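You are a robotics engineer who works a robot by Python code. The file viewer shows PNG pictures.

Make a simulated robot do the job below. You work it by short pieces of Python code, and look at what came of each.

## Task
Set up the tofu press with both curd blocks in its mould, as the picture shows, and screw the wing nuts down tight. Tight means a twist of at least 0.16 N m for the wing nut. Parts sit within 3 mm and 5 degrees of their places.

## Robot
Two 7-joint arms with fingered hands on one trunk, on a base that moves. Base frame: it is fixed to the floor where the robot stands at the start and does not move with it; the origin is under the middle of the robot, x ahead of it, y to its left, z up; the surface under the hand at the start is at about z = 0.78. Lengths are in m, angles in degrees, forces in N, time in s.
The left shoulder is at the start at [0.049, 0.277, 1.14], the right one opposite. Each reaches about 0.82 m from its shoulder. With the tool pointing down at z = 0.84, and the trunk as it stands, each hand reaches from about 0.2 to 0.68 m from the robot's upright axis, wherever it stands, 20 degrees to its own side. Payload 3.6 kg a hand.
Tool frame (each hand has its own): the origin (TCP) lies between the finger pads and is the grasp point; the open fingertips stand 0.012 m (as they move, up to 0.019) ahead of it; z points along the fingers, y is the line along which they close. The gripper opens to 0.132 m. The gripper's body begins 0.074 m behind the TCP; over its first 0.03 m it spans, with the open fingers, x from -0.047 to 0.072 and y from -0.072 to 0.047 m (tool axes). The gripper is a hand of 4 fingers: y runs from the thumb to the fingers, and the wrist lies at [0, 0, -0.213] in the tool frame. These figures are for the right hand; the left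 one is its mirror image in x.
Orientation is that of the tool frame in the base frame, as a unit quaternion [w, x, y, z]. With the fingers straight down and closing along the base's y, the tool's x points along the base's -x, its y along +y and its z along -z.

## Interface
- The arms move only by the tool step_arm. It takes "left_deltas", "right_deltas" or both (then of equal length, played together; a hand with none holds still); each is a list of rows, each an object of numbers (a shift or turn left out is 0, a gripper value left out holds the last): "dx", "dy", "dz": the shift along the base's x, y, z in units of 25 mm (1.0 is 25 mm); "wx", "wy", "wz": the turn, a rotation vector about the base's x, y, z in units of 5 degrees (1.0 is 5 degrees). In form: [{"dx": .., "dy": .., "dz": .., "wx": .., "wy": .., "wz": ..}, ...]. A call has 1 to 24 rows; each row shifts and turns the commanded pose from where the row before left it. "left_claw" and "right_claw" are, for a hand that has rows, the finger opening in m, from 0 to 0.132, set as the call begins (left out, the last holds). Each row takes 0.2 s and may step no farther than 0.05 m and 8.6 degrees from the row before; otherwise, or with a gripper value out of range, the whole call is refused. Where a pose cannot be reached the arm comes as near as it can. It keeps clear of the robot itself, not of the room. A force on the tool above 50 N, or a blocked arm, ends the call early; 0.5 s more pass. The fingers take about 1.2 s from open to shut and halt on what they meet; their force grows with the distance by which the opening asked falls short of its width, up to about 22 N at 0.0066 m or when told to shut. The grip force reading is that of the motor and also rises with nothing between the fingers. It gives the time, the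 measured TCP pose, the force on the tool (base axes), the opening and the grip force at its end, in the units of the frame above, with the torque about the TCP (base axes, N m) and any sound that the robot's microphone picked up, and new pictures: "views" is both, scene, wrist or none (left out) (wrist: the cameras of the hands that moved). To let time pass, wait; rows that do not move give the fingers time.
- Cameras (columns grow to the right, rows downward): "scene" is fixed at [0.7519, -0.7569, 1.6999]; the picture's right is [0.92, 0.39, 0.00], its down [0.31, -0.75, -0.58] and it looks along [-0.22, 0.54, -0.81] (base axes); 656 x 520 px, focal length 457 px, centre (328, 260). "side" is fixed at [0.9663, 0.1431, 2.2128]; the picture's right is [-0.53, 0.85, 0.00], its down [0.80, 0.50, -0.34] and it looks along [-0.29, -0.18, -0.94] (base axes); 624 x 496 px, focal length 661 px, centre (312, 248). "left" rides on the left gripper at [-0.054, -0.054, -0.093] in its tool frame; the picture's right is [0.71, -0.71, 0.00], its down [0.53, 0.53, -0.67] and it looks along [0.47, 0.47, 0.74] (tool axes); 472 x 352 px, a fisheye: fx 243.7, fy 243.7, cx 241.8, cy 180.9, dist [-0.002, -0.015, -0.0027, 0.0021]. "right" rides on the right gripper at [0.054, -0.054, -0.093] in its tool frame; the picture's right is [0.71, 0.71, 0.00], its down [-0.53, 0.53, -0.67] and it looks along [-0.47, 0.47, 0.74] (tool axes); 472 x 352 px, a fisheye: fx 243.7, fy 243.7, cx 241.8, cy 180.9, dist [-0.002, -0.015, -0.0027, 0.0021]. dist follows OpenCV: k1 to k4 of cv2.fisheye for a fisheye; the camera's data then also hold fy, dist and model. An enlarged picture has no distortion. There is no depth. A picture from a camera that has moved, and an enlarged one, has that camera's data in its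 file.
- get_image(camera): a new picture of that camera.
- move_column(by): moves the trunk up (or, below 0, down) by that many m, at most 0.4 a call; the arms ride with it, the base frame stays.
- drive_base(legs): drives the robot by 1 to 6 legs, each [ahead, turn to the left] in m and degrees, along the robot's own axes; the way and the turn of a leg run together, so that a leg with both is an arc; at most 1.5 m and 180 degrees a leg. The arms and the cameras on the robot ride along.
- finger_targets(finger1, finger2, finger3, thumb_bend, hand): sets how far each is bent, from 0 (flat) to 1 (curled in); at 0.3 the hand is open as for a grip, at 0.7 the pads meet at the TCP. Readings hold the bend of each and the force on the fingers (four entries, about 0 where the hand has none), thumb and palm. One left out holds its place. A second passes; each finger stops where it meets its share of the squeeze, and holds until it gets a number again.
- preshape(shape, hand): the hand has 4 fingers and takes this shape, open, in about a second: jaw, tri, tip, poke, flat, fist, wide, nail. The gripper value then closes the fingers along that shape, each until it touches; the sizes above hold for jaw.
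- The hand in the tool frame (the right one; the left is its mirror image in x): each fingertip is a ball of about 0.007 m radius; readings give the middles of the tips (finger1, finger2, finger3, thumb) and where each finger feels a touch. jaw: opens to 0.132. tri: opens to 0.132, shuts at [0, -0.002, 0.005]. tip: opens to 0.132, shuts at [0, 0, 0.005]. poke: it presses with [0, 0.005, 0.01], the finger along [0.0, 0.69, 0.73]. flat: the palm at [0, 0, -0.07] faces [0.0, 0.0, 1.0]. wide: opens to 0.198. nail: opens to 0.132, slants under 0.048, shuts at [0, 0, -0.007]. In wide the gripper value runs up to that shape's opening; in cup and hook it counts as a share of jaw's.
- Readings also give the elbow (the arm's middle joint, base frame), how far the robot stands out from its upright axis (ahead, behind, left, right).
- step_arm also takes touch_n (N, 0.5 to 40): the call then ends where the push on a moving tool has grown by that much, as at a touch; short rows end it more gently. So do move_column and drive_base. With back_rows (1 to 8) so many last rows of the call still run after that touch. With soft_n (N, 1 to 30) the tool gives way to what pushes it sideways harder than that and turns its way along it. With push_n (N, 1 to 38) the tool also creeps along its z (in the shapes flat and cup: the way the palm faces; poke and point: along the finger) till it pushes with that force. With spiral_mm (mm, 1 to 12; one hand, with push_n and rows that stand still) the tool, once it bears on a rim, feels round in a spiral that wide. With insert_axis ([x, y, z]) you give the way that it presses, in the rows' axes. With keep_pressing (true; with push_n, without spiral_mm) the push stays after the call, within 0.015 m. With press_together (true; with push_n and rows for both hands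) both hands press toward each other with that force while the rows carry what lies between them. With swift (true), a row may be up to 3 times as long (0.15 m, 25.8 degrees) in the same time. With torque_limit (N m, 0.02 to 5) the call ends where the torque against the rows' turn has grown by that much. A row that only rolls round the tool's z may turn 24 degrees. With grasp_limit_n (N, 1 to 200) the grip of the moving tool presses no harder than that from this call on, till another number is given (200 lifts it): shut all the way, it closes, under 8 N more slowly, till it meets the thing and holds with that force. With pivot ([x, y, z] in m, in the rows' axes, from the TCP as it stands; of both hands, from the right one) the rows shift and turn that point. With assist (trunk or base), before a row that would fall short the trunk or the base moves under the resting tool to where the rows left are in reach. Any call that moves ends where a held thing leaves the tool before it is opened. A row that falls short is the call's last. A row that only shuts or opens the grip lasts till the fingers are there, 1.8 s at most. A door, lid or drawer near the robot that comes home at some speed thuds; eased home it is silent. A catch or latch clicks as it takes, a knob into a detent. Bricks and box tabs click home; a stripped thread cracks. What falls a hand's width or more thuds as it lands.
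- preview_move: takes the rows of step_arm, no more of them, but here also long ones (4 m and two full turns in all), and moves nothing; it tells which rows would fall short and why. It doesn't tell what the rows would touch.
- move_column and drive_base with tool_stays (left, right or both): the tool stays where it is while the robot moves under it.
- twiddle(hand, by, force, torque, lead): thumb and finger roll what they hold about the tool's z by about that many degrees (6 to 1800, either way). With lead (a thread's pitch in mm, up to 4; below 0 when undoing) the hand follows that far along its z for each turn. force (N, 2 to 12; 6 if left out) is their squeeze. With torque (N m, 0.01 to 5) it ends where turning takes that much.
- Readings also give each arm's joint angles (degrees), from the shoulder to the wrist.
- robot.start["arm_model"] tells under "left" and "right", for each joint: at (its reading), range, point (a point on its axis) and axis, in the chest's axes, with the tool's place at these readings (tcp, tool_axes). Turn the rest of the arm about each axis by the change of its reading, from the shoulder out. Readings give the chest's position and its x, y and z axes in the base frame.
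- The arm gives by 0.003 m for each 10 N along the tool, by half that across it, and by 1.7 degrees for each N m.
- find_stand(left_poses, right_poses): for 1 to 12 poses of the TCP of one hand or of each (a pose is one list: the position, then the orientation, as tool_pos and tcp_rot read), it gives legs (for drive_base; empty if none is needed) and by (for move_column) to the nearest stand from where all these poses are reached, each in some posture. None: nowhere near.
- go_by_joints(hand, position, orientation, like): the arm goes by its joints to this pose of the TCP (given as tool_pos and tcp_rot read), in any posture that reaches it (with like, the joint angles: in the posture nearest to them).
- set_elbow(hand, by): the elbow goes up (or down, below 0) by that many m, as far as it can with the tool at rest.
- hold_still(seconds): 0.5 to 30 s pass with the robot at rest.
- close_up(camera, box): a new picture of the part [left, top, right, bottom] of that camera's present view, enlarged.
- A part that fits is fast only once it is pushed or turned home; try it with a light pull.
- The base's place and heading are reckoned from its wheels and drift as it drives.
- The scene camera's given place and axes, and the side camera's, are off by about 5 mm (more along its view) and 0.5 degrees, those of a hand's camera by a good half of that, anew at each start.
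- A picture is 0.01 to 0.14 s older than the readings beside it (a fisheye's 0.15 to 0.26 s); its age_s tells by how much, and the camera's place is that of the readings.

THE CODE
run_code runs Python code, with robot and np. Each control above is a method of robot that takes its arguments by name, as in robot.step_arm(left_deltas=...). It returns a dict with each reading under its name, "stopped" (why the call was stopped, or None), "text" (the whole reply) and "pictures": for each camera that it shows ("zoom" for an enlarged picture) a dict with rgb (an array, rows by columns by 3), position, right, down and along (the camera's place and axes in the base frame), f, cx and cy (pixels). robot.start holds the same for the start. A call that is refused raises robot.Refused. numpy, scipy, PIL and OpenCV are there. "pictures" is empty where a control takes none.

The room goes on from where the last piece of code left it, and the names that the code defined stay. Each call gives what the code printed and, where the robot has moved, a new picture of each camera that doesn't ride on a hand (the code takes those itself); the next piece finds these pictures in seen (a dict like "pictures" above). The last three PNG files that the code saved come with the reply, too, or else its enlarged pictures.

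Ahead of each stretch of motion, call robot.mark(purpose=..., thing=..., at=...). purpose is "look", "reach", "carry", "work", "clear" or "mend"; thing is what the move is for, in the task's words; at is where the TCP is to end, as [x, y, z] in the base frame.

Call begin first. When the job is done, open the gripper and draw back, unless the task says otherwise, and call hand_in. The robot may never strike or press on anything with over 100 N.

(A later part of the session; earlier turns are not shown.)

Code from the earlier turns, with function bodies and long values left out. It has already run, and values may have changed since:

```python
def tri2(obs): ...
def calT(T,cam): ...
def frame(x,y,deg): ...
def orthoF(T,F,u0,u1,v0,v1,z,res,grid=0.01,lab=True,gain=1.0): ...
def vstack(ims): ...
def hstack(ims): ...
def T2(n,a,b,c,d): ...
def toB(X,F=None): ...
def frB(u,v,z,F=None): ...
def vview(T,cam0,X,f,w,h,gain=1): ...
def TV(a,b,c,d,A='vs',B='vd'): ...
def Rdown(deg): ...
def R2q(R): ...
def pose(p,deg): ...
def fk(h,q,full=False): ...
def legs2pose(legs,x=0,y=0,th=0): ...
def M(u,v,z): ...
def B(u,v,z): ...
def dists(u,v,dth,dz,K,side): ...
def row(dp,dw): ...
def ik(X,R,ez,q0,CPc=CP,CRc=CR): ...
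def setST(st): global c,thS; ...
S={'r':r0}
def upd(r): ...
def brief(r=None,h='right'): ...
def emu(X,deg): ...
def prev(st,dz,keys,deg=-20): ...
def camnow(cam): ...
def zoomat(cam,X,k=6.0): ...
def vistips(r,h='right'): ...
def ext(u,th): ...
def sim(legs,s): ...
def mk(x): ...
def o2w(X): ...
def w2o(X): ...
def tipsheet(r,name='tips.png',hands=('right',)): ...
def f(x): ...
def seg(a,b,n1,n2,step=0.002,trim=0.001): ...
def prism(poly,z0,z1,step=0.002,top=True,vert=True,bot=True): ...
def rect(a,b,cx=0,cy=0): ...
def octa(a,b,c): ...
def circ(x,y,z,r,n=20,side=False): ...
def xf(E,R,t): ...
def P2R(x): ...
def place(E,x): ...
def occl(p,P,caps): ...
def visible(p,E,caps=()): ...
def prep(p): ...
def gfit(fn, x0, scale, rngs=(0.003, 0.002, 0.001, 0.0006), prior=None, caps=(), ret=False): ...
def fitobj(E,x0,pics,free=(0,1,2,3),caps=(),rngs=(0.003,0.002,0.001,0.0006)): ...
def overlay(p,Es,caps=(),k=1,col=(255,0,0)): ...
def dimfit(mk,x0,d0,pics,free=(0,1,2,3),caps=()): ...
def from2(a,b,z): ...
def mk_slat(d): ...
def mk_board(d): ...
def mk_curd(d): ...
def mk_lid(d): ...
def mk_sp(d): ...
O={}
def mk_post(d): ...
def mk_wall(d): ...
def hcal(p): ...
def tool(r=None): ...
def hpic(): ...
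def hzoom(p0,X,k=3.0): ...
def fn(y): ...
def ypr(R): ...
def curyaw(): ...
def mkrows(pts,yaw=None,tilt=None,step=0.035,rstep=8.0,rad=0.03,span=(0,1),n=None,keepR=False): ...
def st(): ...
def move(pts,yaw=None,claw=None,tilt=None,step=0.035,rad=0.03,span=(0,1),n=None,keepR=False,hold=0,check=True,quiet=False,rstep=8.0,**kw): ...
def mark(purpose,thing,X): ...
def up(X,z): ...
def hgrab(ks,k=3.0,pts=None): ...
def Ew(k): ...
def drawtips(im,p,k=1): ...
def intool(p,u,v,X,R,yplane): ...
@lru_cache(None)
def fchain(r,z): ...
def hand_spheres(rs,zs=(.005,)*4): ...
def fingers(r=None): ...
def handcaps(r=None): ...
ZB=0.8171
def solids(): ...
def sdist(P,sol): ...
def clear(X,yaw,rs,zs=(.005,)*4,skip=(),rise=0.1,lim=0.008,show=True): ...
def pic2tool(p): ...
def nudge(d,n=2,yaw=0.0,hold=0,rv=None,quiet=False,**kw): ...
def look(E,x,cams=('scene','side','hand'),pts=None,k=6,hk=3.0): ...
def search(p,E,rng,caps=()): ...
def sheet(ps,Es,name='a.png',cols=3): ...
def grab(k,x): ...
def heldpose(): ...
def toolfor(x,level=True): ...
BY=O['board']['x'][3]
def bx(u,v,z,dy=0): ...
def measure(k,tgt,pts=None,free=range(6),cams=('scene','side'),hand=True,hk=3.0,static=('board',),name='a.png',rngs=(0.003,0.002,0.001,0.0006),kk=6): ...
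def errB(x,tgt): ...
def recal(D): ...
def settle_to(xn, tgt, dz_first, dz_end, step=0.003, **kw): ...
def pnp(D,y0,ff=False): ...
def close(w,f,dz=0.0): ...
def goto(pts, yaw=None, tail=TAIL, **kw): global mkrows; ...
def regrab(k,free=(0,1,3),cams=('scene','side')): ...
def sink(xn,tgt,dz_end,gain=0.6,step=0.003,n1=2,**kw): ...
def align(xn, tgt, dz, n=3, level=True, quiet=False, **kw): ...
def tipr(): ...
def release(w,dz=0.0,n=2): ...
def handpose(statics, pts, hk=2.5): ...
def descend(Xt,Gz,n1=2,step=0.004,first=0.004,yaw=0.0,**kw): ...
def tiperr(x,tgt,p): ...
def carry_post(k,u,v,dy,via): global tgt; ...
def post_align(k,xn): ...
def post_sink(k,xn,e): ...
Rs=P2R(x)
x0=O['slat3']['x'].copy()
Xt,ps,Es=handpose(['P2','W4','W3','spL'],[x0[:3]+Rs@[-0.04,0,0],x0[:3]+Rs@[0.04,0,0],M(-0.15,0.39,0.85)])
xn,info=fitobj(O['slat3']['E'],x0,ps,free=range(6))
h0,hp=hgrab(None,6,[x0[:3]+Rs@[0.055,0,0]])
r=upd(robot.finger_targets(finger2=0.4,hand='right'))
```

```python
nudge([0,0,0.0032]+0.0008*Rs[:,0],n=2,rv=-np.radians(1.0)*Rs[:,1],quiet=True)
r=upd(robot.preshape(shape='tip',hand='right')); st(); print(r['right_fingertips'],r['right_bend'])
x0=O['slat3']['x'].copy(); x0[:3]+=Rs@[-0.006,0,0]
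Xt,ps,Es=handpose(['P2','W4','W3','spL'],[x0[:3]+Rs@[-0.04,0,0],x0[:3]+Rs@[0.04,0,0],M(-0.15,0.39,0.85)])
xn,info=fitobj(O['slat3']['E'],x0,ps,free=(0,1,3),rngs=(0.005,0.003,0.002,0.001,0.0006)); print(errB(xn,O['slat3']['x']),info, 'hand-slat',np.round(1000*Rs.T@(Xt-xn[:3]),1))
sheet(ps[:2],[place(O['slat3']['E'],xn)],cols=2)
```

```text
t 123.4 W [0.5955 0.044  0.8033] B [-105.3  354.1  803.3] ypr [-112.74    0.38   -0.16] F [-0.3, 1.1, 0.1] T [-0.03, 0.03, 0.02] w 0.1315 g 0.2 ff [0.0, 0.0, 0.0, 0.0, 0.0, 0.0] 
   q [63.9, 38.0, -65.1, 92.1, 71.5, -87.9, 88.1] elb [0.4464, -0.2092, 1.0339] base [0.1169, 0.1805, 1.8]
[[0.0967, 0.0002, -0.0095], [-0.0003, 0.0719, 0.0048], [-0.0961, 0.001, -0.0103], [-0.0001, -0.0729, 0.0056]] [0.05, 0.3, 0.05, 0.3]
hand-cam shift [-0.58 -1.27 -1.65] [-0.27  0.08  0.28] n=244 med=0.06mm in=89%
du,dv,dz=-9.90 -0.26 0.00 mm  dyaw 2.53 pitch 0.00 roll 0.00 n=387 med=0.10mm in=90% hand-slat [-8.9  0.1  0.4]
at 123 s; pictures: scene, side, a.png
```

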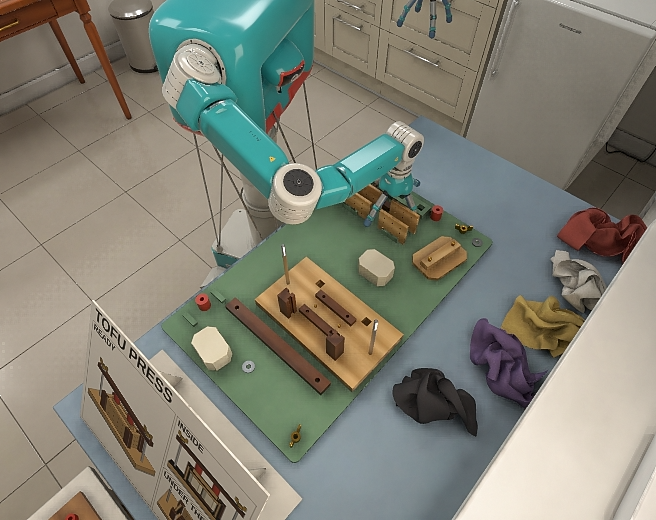

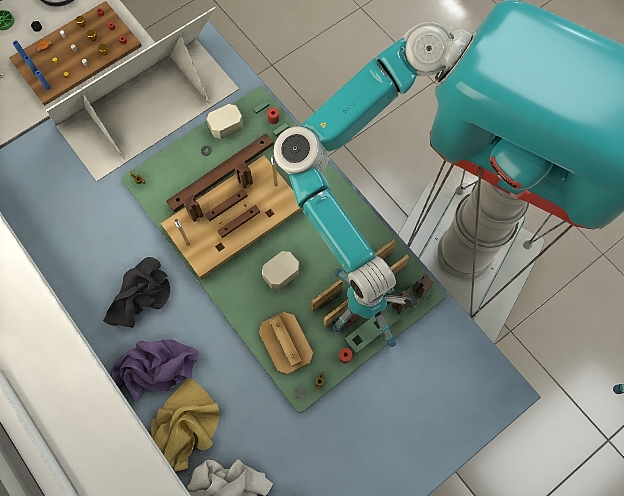

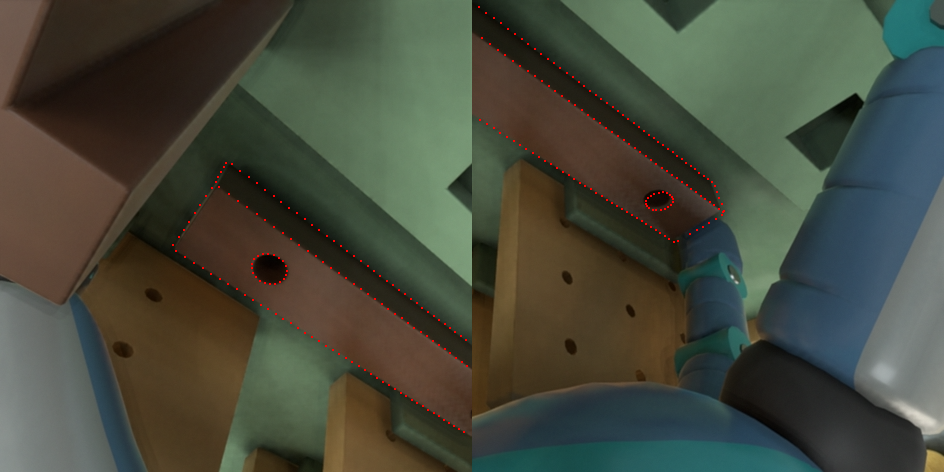

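```python
close(0.09,12); print(S['r']['right_fingertips'],S['r']['right_bend'])
x0=xn.copy(); x0[:3]+=Rs@[-0.009,0,0]
Xt,ps,Es=handpose(['P2','W4','W3','spL'],[x0[:3]+Rs@[-0.04,0,0],x0[:3]+Rs@[0.04,0,0],M(-0.15,0.39,0.85)])
xn,info=fitobj(O['slat3']['E'],x0,ps,free=range(6),rngs=(0.005,0.003,0.002,0.001,0.0006)); print(errB(xn,O['slat3']['x']),info, 'hand-slat',np.round(1000*Rs.T@(Xt-xn[:3]),1))
sheet(ps[:2],[place(O['slat3']['E'],xn)],cols=2)
```

```text
t 125.5 W [0.5955 0.044  0.8032] B [-105.3  354.1  803.2] ypr [-112.74    0.38   -0.16] F [-0.7, -0.2, -0.2] T [0.0, 0.01, 0.04] w 0.1 g 12.5 ff [0.0, 11.8, 0.0, 0.0, 11.7, 0.0] 
   q [63.9, 38.0, -65.1, 92.1, 71.5, -87.9, 88.1] elb [0.4464, -0.2092, 1.0339] base [0.1169, 0.1805, 1.8]
    ["right joints allow a turn about the tool's z of: [100.0, -260.0]"] ['right_mean force: [0.18, 0.06, 0.24]', 'right_touch: [-, [0.0, 0.0516, 0.0052], -, [-0.0005, -0.0546, 0.0038]]']
[[0.0779, 0.0002, 0.0032], [-0.0003, 0.0557, 0.005], [-0.0795, 0.0, 0.0019], [0.0002, -0.0593, 0.0059]] [0.25, 0.41, 0.23, 0.39]
hand-cam shift [-1.11  0.41  0.58] [-0.33  0.19  0.05] n=224 med=0.04mm in=90%
du,dv,dz=-21.14 0.86 1.47 mm  dyaw 0.93 pitch 0.85 roll 0.57 n=347 med=0.04mm in=96% hand-slat [1.2 0.4 1.1]
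at 126 s; pictures: scene, side, a.png
```

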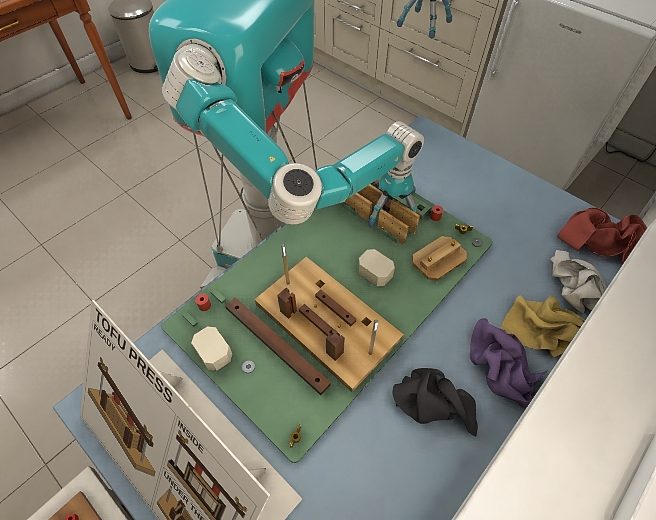

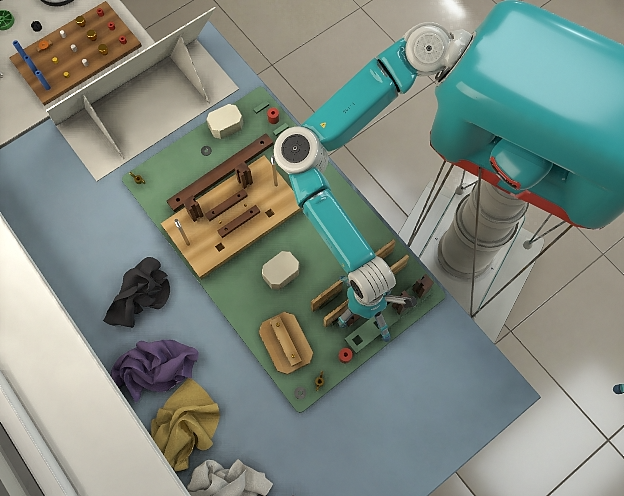

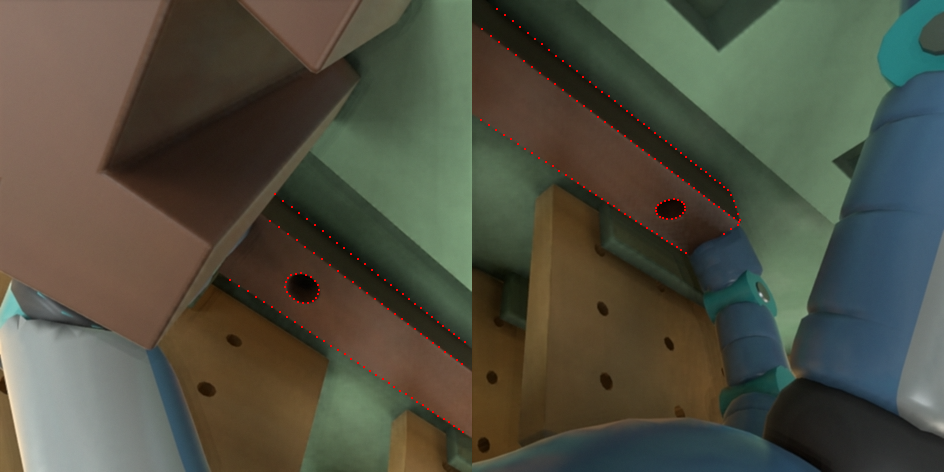

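```python
d=tool()[0]-Xt; xg=xn.copy(); xg[:3]+=d; grab('slat3',xg)
tgt=bx(0,0,0.012); Xh,yh,T=toolfor(tgt+[0,0,0.018,0,0,0],True)
mark('carry','slat (last one)',toolfor(tgt,True)[0])
r=nudge([0,0,0.072],n=9,touch_n=4)
if not r.get('stopped'):
    X0=tool()[0]
    goto([up(X0,0.90),up(Xh,0.90),Xh],yaw=yh,tilt=T,span=(0.15,0.85),step=0.035,rad=0.025)
    xn=measure('slat3',tgt,pts=[[-0.035,0,0],[0.03,0,0]],hand=False)
```

```text
t 128.8 W [0.594  0.0439 0.8736] B [-106.6  353.4  873.6] ypr [-112.74    0.38   -0.16] F [-0.6, -0.7, -0.5] T [0.0, -0.02, 0.02] w 0.104 g 12.2 ff [0.0, 11.9, 0.0, 0.0, 12.0, 0.0] 
   q [69.0, 40.8, -60.4, 96.4, 77.4, -94.8, 90.3] elb [0.4544, -0.2125, 1.0696] base [0.1169, 0.1805, 1.8]
    ["right joints allow a turn about the tool's z of: [90.0, -260.0]"] ['right_touch: [-, [0.0001, 0.0508, 0.0053], -, [-0.0003, -0.0547, 0.0051]]']
t 133.1 W [ 0.5711 -0.3262  0.848 ] B [  4.   -0.5 848. ] ypr [-113.67   -0.34    0.73] F [0.0, -0.6, -0.4] T [-0.01, 0.02, 0.03] w 0.104 g 12.1 ff [0.0, 11.9, 0.0, 0.0, 11.9, 0.0] 
   q [43.7, 83.7, -51.0, 91.2, 88.0, -77.9, 42.9] elb [0.2925, -0.3874, 1.1224] base [0.1169, 0.1805, 1.8]
    ["right joints allow a turn about the tool's z of: [130.0, -210.0]"] ['right_touch: [-, [-0.0005, 0.0506, 0.006], -, [-0.0002, -0.0548, 0.0056]]']
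   err [ 2.8 -0.9 -0.2]
pred-tgt du,dv,dz=2.81 -0.86 17.81 mm  dyaw 0.01 pitch -0.01 roll -0.20
fixed-tgt du,dv,dz=1.15 -1.17 18.21 mm  dyaw 0.50 pitch -1.28 roll -0.94 n=239 med=0.07mm in=95%
at 133 s; pictures: scene, side, a.png
```

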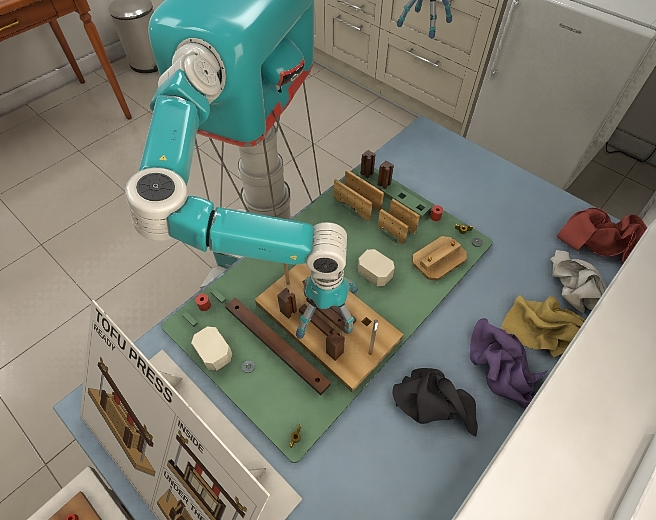

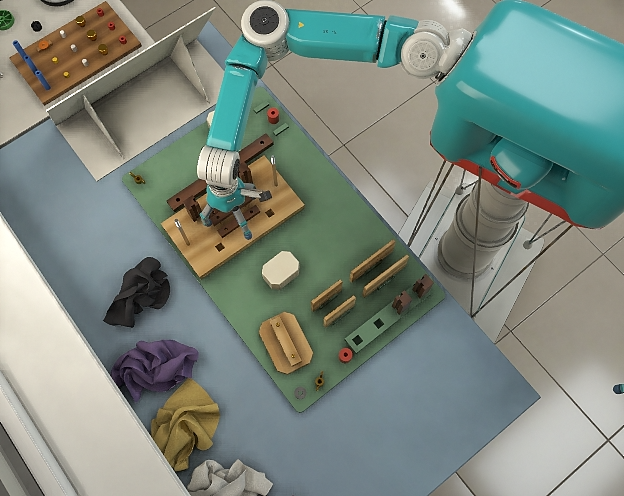

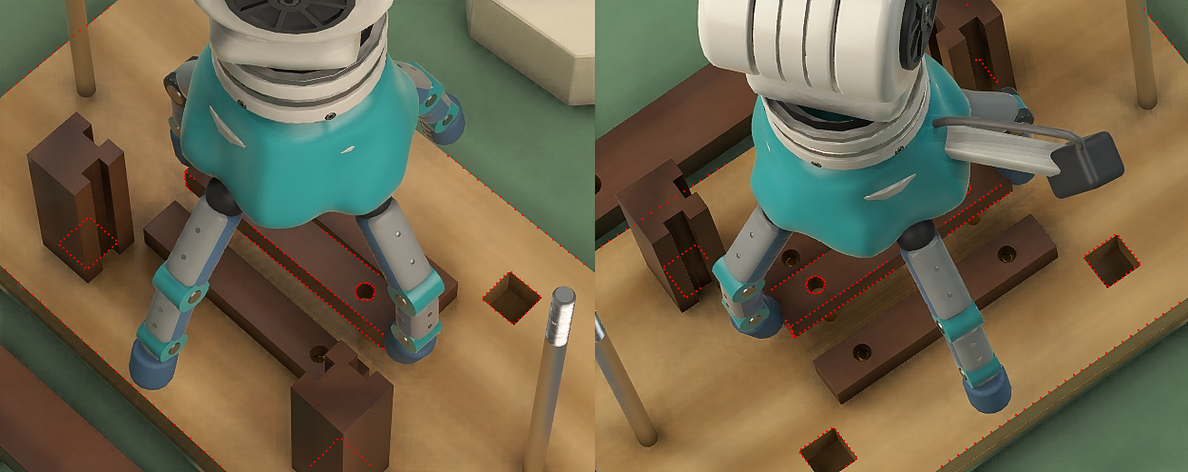

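```python
grab('slat3',xn); align(xn,tgt,0.0085,n=3)
xn=measure('slat3',tgt,pts=[[-0.035,0,0],[0.03,0,0]],hand=False); grab('slat3',xn)
if np.abs(tiperr(xn,tgt,[0,0,-0.012])[:2]).max()<0.0016:
    sink(xn,tgt,-0.003,gain=0.8,touch_n=4)
    xn=measure('slat3',tgt,pts=[[-0.035,0,0],[0.03,0,0]],hand=False)
```

```text
t 134.1 W [ 0.569  -0.3246  0.8381] B [  1.5   0.3 838.1] ypr [-114.08    0.79   -0.58] F [-0.5, 0.7, 0.6] T [0.0, -0.01, 0.01] w 0.104 g 11.7 ff [0.1, 11.5, 0.0, 0.1, 11.5, 0.0] 
   q [42.9, 82.8, -51.1, 89.9, 89.2, -77.4, 42.0] elb [0.2871, -0.3866, 1.118] base [0.1169, 0.1805, 1.8]
    ["right joints allow a turn about the tool's z of: [130.0, -210.0]"] ['right_touch: [-, [0.0003, 0.0509, 0.0042], -, [0.0, -0.0549, 0.0061]]']
pred-tgt du,dv,dz=-1.40 -0.39 8.36 mm  dyaw 0.08 pitch -0.03 roll 0.27
fixed-tgt du,dv,dz=-1.38 0.01 8.54 mm  dyaw 0.09 pitch -0.02 roll -0.16 n=228 med=0.05mm in=96%
STOPPED: stopped in row 7 (right hand): the force on the tool changed by as much as was asked; the commanded pose now lies on the row's line, as far along as the tool got
t 136.2 W [ 0.5704 -0.3263  0.8302] B [  3.4  -0.8 830.2] ypr [-113.98    0.72   -0.49] F [-0.5, -0.8, 2.7] T [-0.04, 0.0, -0.01] w 0.1045 g 12.2 ff [0.1, 10.6, 0.0, 0.0, 11.3, 0.0] 
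   q [42.5, 81.7, -51.4, 88.6, 88.4, -76.7, 41.6] elb [0.2919, -0.3856, 1.1123] base [0.1169, 0.1805, 1.8]
    ["right joints allow a turn about the tool's z of: [130.0, -210.0]", "stopped in row 7 (right hand): the force on the tool changed by as much as was asked; the commanded pose now lies on the row's line, as far along as the tool got"] ['right_touch: [-, [-0.0005, 0.0509, 0.0043], -, [0.0001, -0.0559, 0.006]]']
pred-tgt du,dv,dz=0.53 -1.08 0.63 mm  dyaw 0.19 pitch -0.11 roll -0.23
fixed-tgt du,dv,dz=0.50 -0.24 -0.31 mm  dyaw 0.18 pitch -0.25 roll -0.06 n=223 med=0.05mm in=99%
at 136 s; pictures: scene, side, a.png
```

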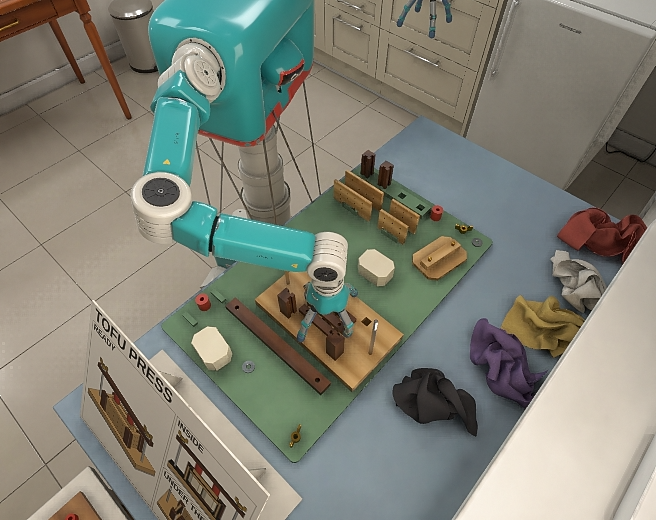

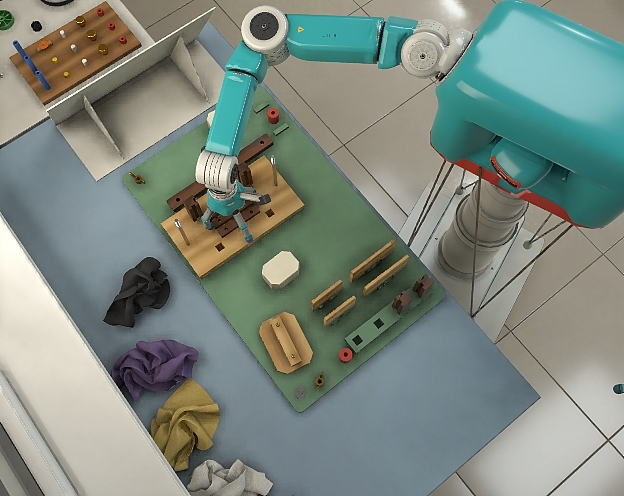

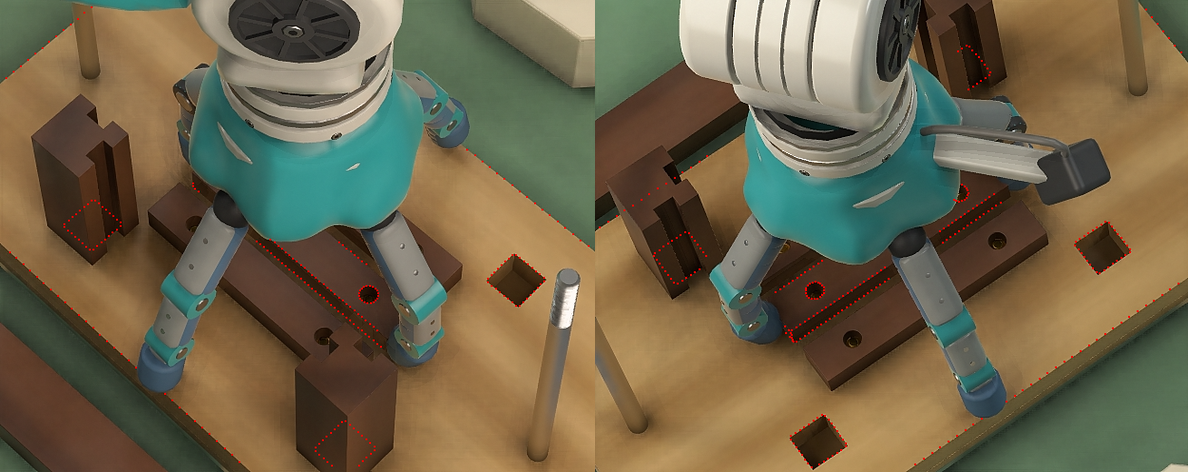

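```python
O['slat3']['x']=xn.copy()
X0=tool()[0]; mark('clear','slat (last one)',up(X0,0.9)); release(0.122,0.001)
assert max(S['r']['right_finger forces'])<0.3
x=O['curdR']['x']; G=x[:3]; yg=x[3]-90
clear(up(G,0.818),yg,0.1); clear(B(-0.0305,0,ZB+0.05-0.0095),BY,[0.043,0.054,0.043,0.054],lim=0.02); clear(B(-0.0305,0,ZB+0.05-0.0095),BY,0.095,lim=0.02)
mark('reach','curd block (right one)',up(G,0.818))
move([up(X0,0.915),B(-0.005,-0.11,0.915),up(G,0.90),up(G,0.875)],yaw=yg,span=(0.3,1),step=0.035,rad=0.03,hold=1); print(tipr(),S['r']['right_fingertips'])
r=upd(robot.preshape(shape='jaw',hand='right'))
```

```text
released: w 0.1196 tips [79.1 63.2 79.3 67. ] ff [0.1, 0.1, 0.0, 0.1, 0.0, 0.0] None F [0.0, 0.2, 0.0]
{}
{'rod': (19.6, 'f1.1'), 'slat3': (16.8, 'tip3'), 'P3': (13.9, 'f4.2')}
{'rod': (14.3, 'f1.2'), 'slat3': (16.7, 'tip3'), 'P3': (13.9, 'f4.2')}
t 140.2 W [ 0.37   -0.4811  0.8734] B [-128.5 -217.   873.4] ypr [-119.23    0.06   -0.1 ] F [1.0, 0.7, -0.1] T [0.0, 0.01, -0.02] w 0.1219 g 0.2 ff [0.0, 0.0, 0.1, 0.0, 0.0, 0.0] 
   q [19.8, 121.5, -64.5, 98.6, 124.5, -47.5, 8.4] elb [0.1651, -0.3806, 1.2709] base [0.1169, 0.1805, 1.8]
    ["right joints allow a turn about the tool's z of: [190.0, -180.0]"] []
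[96.6 68.3 96.4 67. ] [[0.0966, 0.0004, -0.0101], [-0.0001, 0.0683, 0.0044], [-0.0964, 0.0001, -0.0091], [0.0, -0.067, 0.0055]]
at 141 s; pictures: scene, side
```

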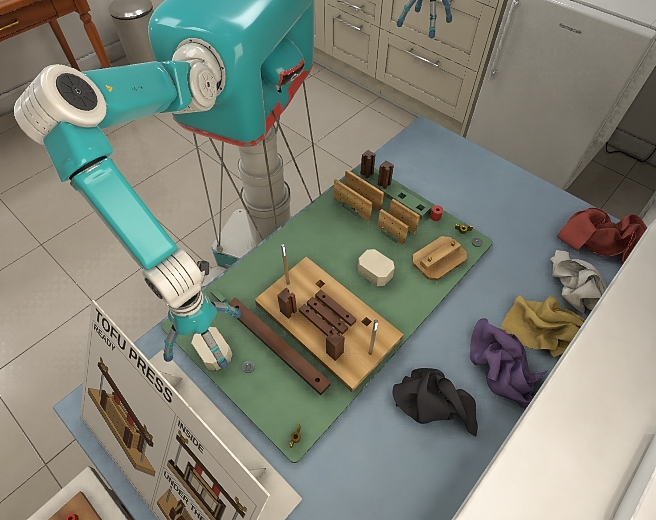

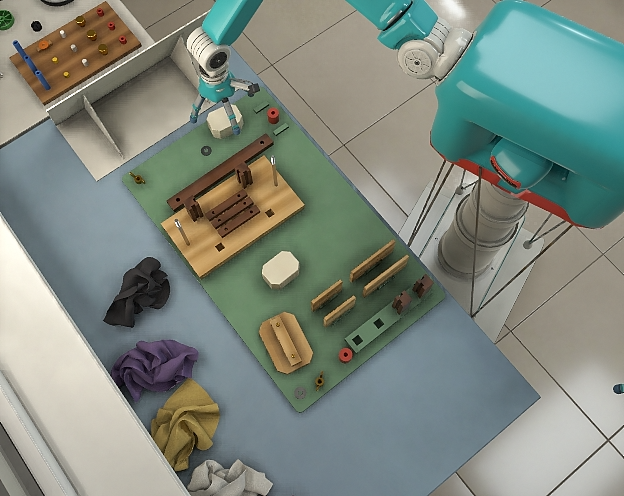

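```python
st()
Xt,ps,Es=handpose(['curdR','bar','washR'],[O[k]['x'][:3] for k in ('curdR',)]+[O['bar']['x'][:3]+P2R(O['bar']['x'])@[-0.12,0,0]],hk=2)
print('true err',np.round((toB(Xt)-toB(G))*1000,1)); sheet(ps,[Es])
Xm=(Xt+tool()[0])/2
r=descend(Xm,up(G,0.817),step=0.01,first=0.012,right_claw=0.1)
```

```text
t 141.1 W [ 0.37   -0.4813  0.8736] B [-128.4 -217.2  873.6] ypr [-119.23    0.06   -0.1 ] F [0.2, 1.3, 0.1] T [0.0, -0.01, -0.02] w 0.1318 g 0.1 ff [0.0, 0.0, 0.1, 0.1, 0.1, 0.0] 
   q [19.8, 121.6, -64.5, 98.6, 124.5, -47.5, 8.5] elb [0.1651, -0.3806, 1.2709] base [0.1169, 0.1805, 1.8]
hand-cam shift [-0.69 -1.53 -1.14] [-0.05 -0.38  0.03] n=914 med=0.14mm in=77%
true err [-4.2 -3.  44.9]
t 143.1 W [ 0.3777 -0.4807  0.8173] B [-121.4 -213.8  817.3] ypr [-119.23    0.06   -0.1 ] F [0.4, 0.7, 0.0] T [-0.03, 0.0, -0.01] w 0.0987 g 0.0 ff [0.0, 0.0, 0.1, 0.0, 0.0, 0.0] 
   q [17.6, 113.3, -64.4, 95.5, 118.1, -43.8, 12.7] elb [0.1796, -0.397, 1.2309] base [0.1169, 0.1805, 1.8]
    ["right joints allow a turn about the tool's z of: [160.0, -180.0]"] []
   err [2.8 2.  0.3] tips [56.6 56.9 57.8 55.8]
at 143 s; pictures: scene, side, a.png
```

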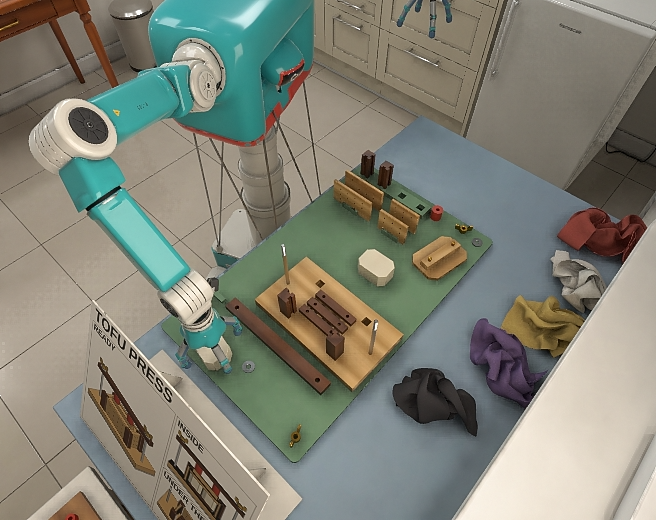

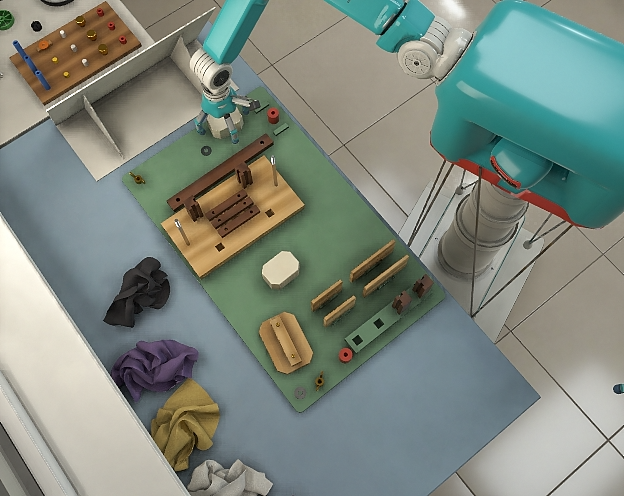

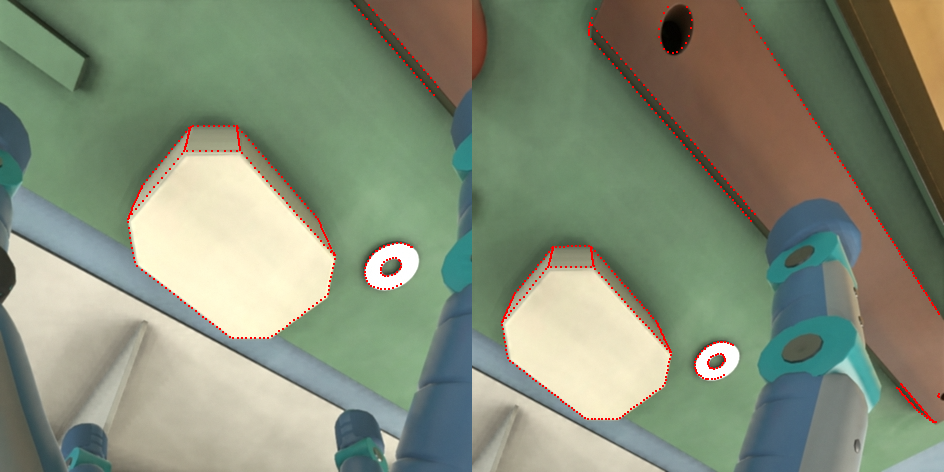

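```python
close(0.04,8); print(tipr())
xn,ps=regrab('curdR',free=(0,1,3))
tgt=bx(-0.0305,0,0.050,90); Xh,yh,T=toolfor(tgt+[0,0,0.012,0,0,0],False); print(yh)
mark('carry','curd block (right one)',toolfor(tgt,False)[0])
X0=tool()[0]
r=nudge([0,0,0.02],n=3); print(tipr())
```

```text
t 144.6 W [ 0.3777 -0.4807  0.8171] B [-121.4 -213.8  817.1] ypr [-119.23    0.06   -0.1 ] F [-0.2, 0.4, 0.9] T [0.03, -0.02, 0.02] w 0.0711 g 8.4 ff [5.3, 7.0, 5.8, 0.0, 7.3, 0.0] 
   q [17.6, 113.3, -64.4, 95.5, 118.1, -43.8, 12.7] elb [0.1796, -0.397, 1.2309] base [0.1169, 0.1805, 1.8]
    ["right joints allow a turn about the tool's z of: [160.0, -180.0]"] ['right_mean force: [0.17, -0.15, 0.24]', 'right_touch: [[0.0292, 0.0001, 0.0048], [0.0, 0.035, 0.0046], [-0.0298, 0.0006, 0.0047], [-0.0004, -0.0451, 0.0046]]']
[33.2 38.9 34.  48.9]
moved du,dv,dz=-2.01 1.67 0.00 mm  dyaw -0.37 pitch 0.00 roll 0.00 n=303 med=0.15mm in=71%
in hand [ -1.   -4.8 -10.5] 89.68
-20.590947455043278
t 145.6 W [ 0.3768 -0.4799  0.8412] B [-122.6 -213.4  841.2] ypr [-119.23    0.16   -0.04] F [0.3, -0.3, -1.2] T [0.0, 0.01, -0.03] w 0.0708 g 7.9 ff [5.3, 7.2, 5.6, 0.0, 7.3, 0.0] 
   q [18.3, 116.4, -63.8, 96.8, 120.2, -45.5, 11.6] elb [0.1764, -0.3905, 1.2473] base [0.1169, 0.1805, 1.8]
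    ["right joints allow a turn about the tool's z of: [160.0, -180.0]"] ['right_touch: [[0.0286, -0.0002, 0.0053], [-0.0005, 0.0349, 0.0047], [-0.0289, 0.0, 0.0045], [-0.0002, -0.0446, 0.0044]]']
[33.2 38.9 34.  48.9]
at 146 s; pictures: scene, side, 1063_zoom.png, 1064_zoom.png
```

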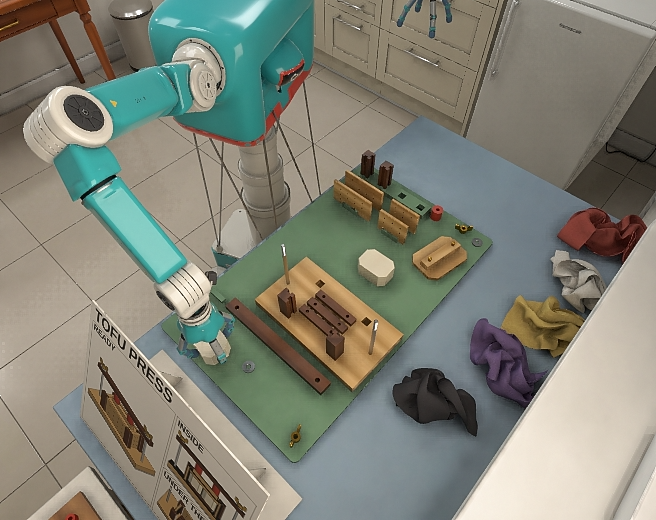

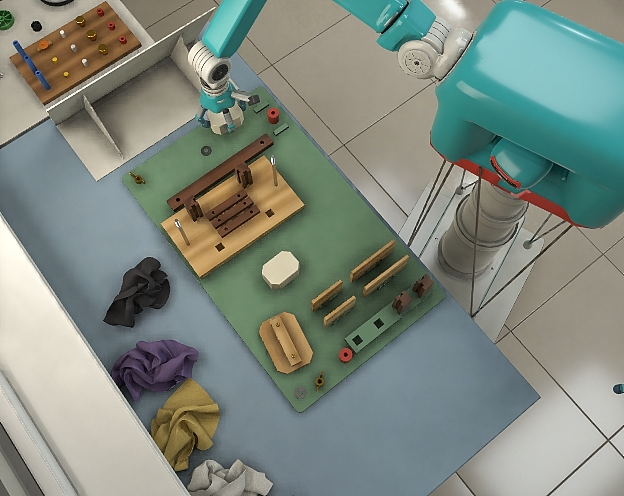

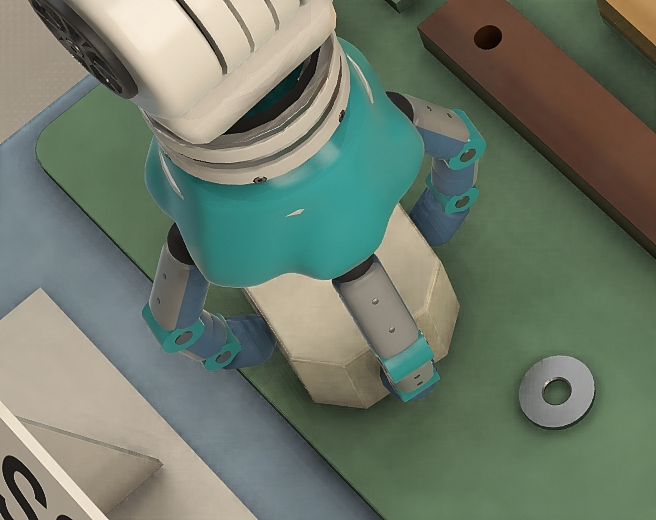

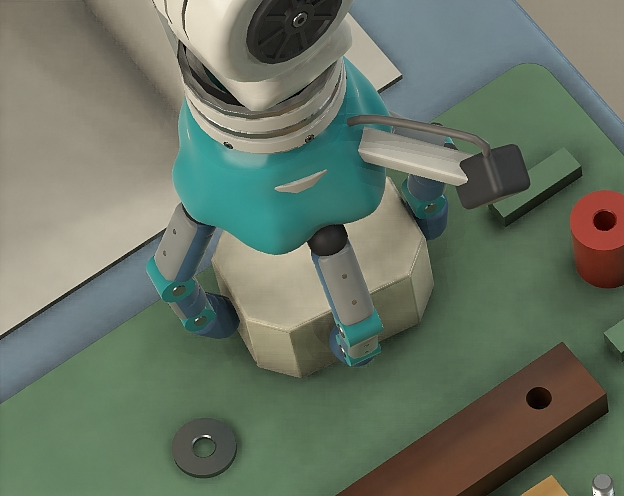

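```python
goto([up(X0,0.935),B(-0.03,-0.10,0.935),up(Xh,0.93),Xh],yaw=yh,span=(0.15,0.8),step=0.03,rad=0.03)
xn=measure('curdR',tgt,hand=False)
```

```text
t 152.2 W [ 0.5421 -0.3107  0.8661] B [-28.6   3.7 866.1] ypr [-20.61   0.13   0.09] F [-0.2, 0.2, -2.1] T [0.01, -0.01, 0.0] w 0.0709 g 8.1 ff [4.6, 7.1, 4.8, 0.0, 7.3, 0.0] 
   q [41.3, 88.8, -48.3, 99.8, 90.8, -78.4, -46.1] elb [0.2691, -0.3944, 1.1366] base [0.1169, 0.1805, 1.8]
    ["right joints allow a turn about the tool's z of: [210.0, -120.0]"] ['right_touch: [[0.0289, 0.0008, 0.0049], [-0.0001, 0.0347, 0.005], [-0.0286, 0.0002, 0.0046], [0.0002, -0.0444, 0.0049]]']
   err [ 2.9 -1.1 -2.6]
pred-tgt du,dv,dz=2.94 -1.12 9.44 mm  dyaw -0.02 pitch -0.19 roll 0.08
fixed-tgt du,dv,dz=2.99 -0.92 8.55 mm  dyaw -0.15 pitch -0.13 roll -0.29 n=223 med=0.11mm in=87%
at 152 s; pictures: scene, side, a.png
```

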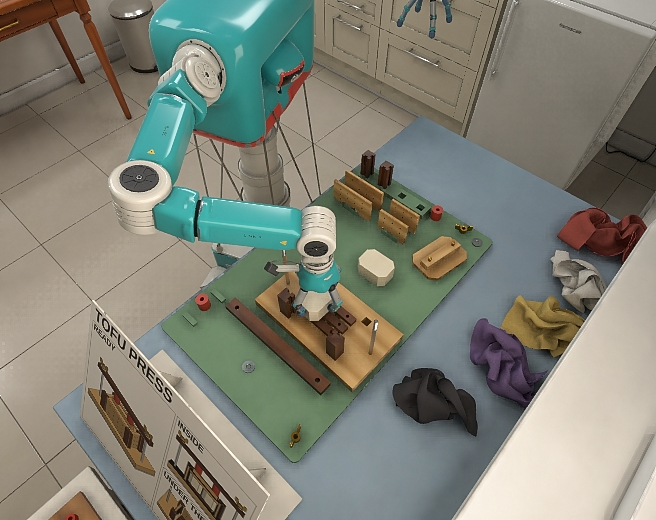

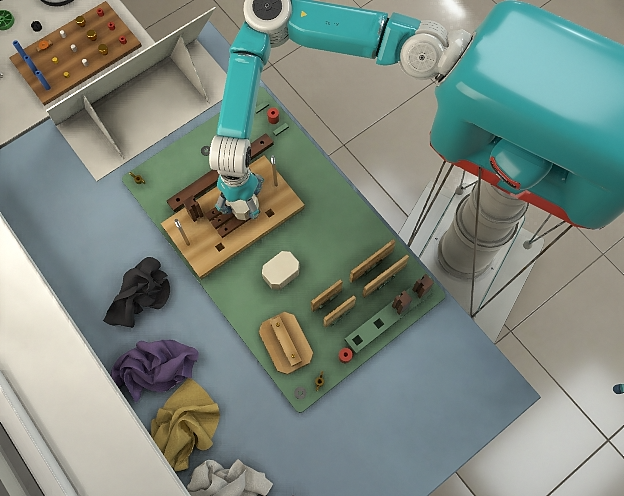

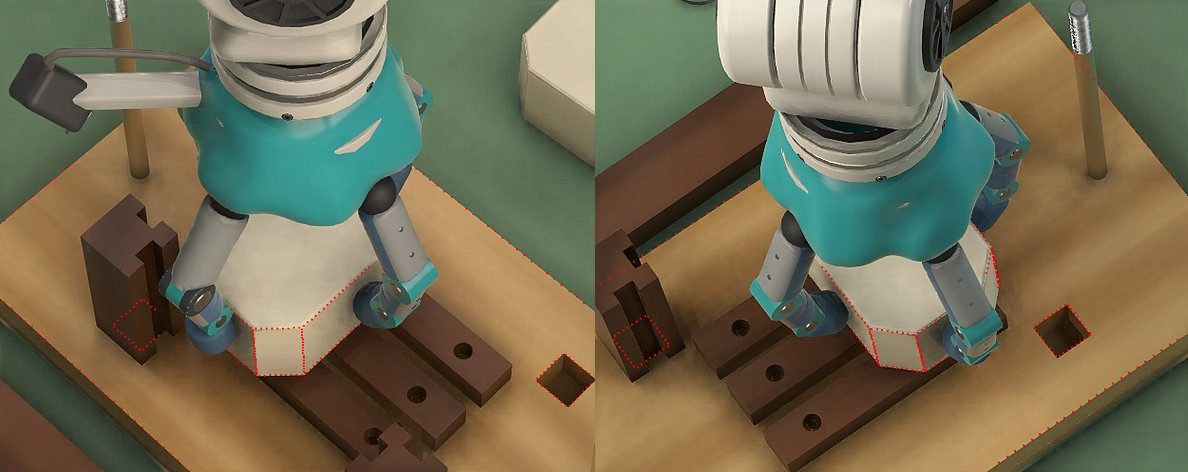

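```python
grab('curdR',xn)
def partial(xn,tgt,g):
    t=np.array(tgt,float); t[:2]=xn[:2]+g*(t[:2]-xn[:2]); return t
align(xn,partial(xn,tgt,0.75),0.004,n=2,level=False)
xn=measure('curdR',tgt,hand=False); grab('curdR',xn)
sink(xn,tgt,-0.004,gain=0.7,touch_n=3.5)
xn=measure('curdR',tgt,hand=False)
```

```text
t 153.3 W [ 0.5392 -0.3097  0.8621] B [-31.7   3.6 862.1] ypr [-20.61   0.13   0.09] F [0.6, 1.2, -1.1] T [0.02, -0.02, 0.01] w 0.0702 g 8.3 ff [4.8, 7.1, 4.8, 0.1, 7.1, 0.0] 
   q [40.7, 88.9, -48.4, 100.6, 90.6, -77.7, -45.5] elb [0.2663, -0.3966, 1.137] base [0.1169, 0.1805, 1.8]
    ["right joints allow a turn about the tool's z of: [210.0, -120.0]"] ['right_touch: [[0.0283, 0.0009, 0.0047], [-0.0003, 0.0347, 0.0046], [-0.0287, -0.0004, 0.0053], [0.0002, -0.0456, 0.005]]']
pred-tgt du,dv,dz=-0.07 -1.02 4.55 mm  dyaw -0.15 pitch -0.13 roll -0.29
fixed-tgt du,dv,dz=-0.40 -0.32 4.79 mm  dyaw -0.15 pitch -0.06 roll -0.47 n=226 med=0.10mm in=87%
STOPPED: stopped in row 6 (right hand): the force on the tool changed by as much as was asked; the commanded pose now lies on the row's line, as far along as the tool got
t 154.9 W [ 0.5419 -0.3077  0.8585] B [-29.8   6.4 858.5] ypr [-20.61   0.02   0.11] F [1.0, -0.3, 0.5] T [-0.01, -0.03, -0.02] w 0.0702 g 8.1 ff [4.7, 7.3, 5.0, 0.0, 7.0, 0.1] 
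   q [40.5, 88.4, -48.6, 100.4, 90.0, -77.4, -45.4] elb [0.2691, -0.3963, 1.1351] base [0.1169, 0.1805, 1.8]
    ["right joints allow a turn about the tool's z of: [210.0, -120.0]", "stopped in row 6 (right hand): the force on the tool changed by as much as was asked; the commanded pose now lies on the row's line, as far along as the tool got"] ['right_touch: [[0.0288, -0.0004, 0.0051], [0.0004, 0.0352, 0.0055], [-0.029, -0.0006, 0.0051], [0.0004, -0.0452, 0.005]]']
pred-tgt du,dv,dz=1.39 2.51 1.19 mm  dyaw -0.15 pitch -0.08 roll -0.58
fixed-tgt du,dv,dz=-0.32 0.68 0.46 mm  dyaw -0.16 pitch -0.05 roll -0.46 n=224 med=0.10mm in=88%
at 155 s; pictures: scene, side, a.png
```

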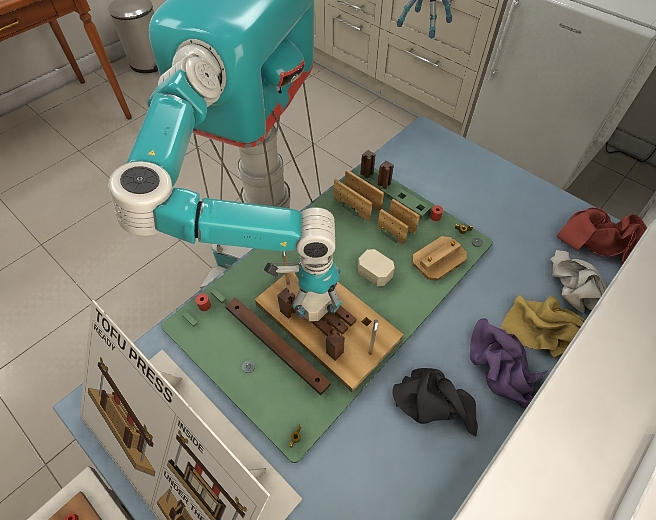

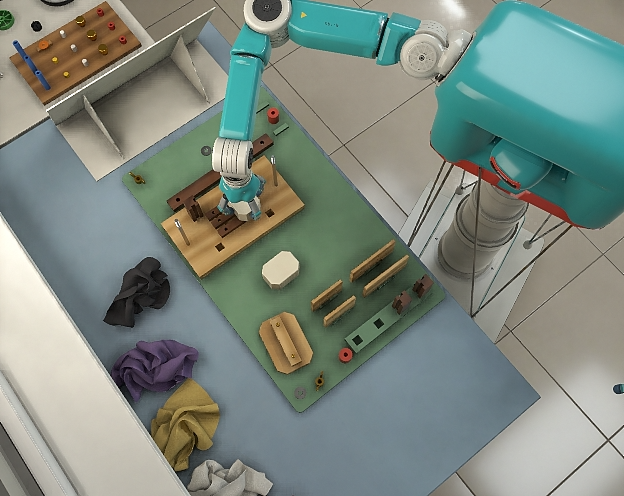

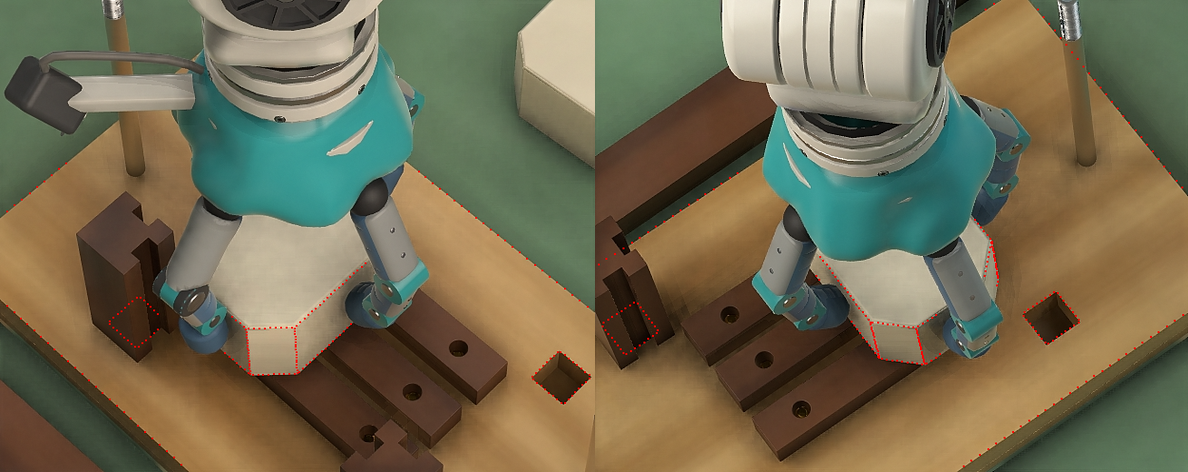

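```python
O['curdR']['x']=xn.copy(); O['curdR']['x'][4:]=0
X0=tool()[0]; mark('clear','curd block (right one)',up(X0,0.9)); release(0.104,0.0005,n=3)
assert max(S['r']['right_finger forces'])<0.3
x=O['curdL']['x']; G=x[:3]; yg=x[3]-90
zs=[.005,.005,-.011,.005]
clear(up(G,0.8235),yg,[.058,.058,.097,.058],zs,lim=0.015); clear(B(0.0305,0,ZB+0.05-0.0045),BY-180,[.058,.055,.097,.055],zs,lim=0.02)
mark('reach','curd block (left one)',up(G,0.8235))
goto([up(X0,0.905),up(G,0.895),up(G,0.85)],yaw=yg,span=(0.3,0.9),step=0.035,rad=0.025,tail=[0.008,0.005,0.003,0.002])
r=upd(robot.finger_targets(finger3=0.0,hand='right')); print(r['right_fingertips'])
Xt,ps,Es=handpose(['curdL','W3','lid'],[G,O['W3']['x'][:3]-[0,0,0.03]],hk=2)
print('true err',np.round((toB(Xt)-toB(G))*1000,1)); sheet(ps,[Es])
```

```text
released: w 0.1036 tips [57.6 58.1 59.  59.1] ff [0.0, 0.0, 0.0, 0.0, 0.0, 0.0] None F [-0.2, 0.1, -0.7]
{'board': (10.4, 'tip3'), 'curdL': (11.0, 'tip2')}
{'rod': (12.0, 'f1.2'), 'curdR': (2.0, 'tip3'), 'P4': (14.4, 'f2.2')}
t 162.5 W [ 0.6198 -0.1587  0.8515] B [-10.2 173.4 851.5] ypr [-107.81   -0.04    0.25] F [-0.8, -0.5, -0.3] T [0.0, 0.02, 0.01] w 0.1036 g 0.1 ff [0.0, 0.1, 0.0, 0.0, 0.1, 0.1] 
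   q [55.4, 62.3, -52.0, 92.9, 78.5, -89.9, 58.4] elb [0.3793, -0.3263, 1.0739] base [0.1169, 0.1805, 1.8]
    ["right joints allow a turn about the tool's z of: [110.0, -230.0]"] []
   err [-0.5 -0.2  1.5]
[[0.0576, -0.0002, 0.0053], [0.0004, 0.0581, 0.0054], [-0.0758, -0.0002, 0.0011], [0.0001, -0.0591, 0.0054]]
hand-cam shift [-0.35  0.32 -0.41] [-0.24  0.2   0.14] n=236 med=0.08mm in=86%
true err [-0.7 -0.2 23.4]
at 164 s; pictures: scene, side, a.png
```

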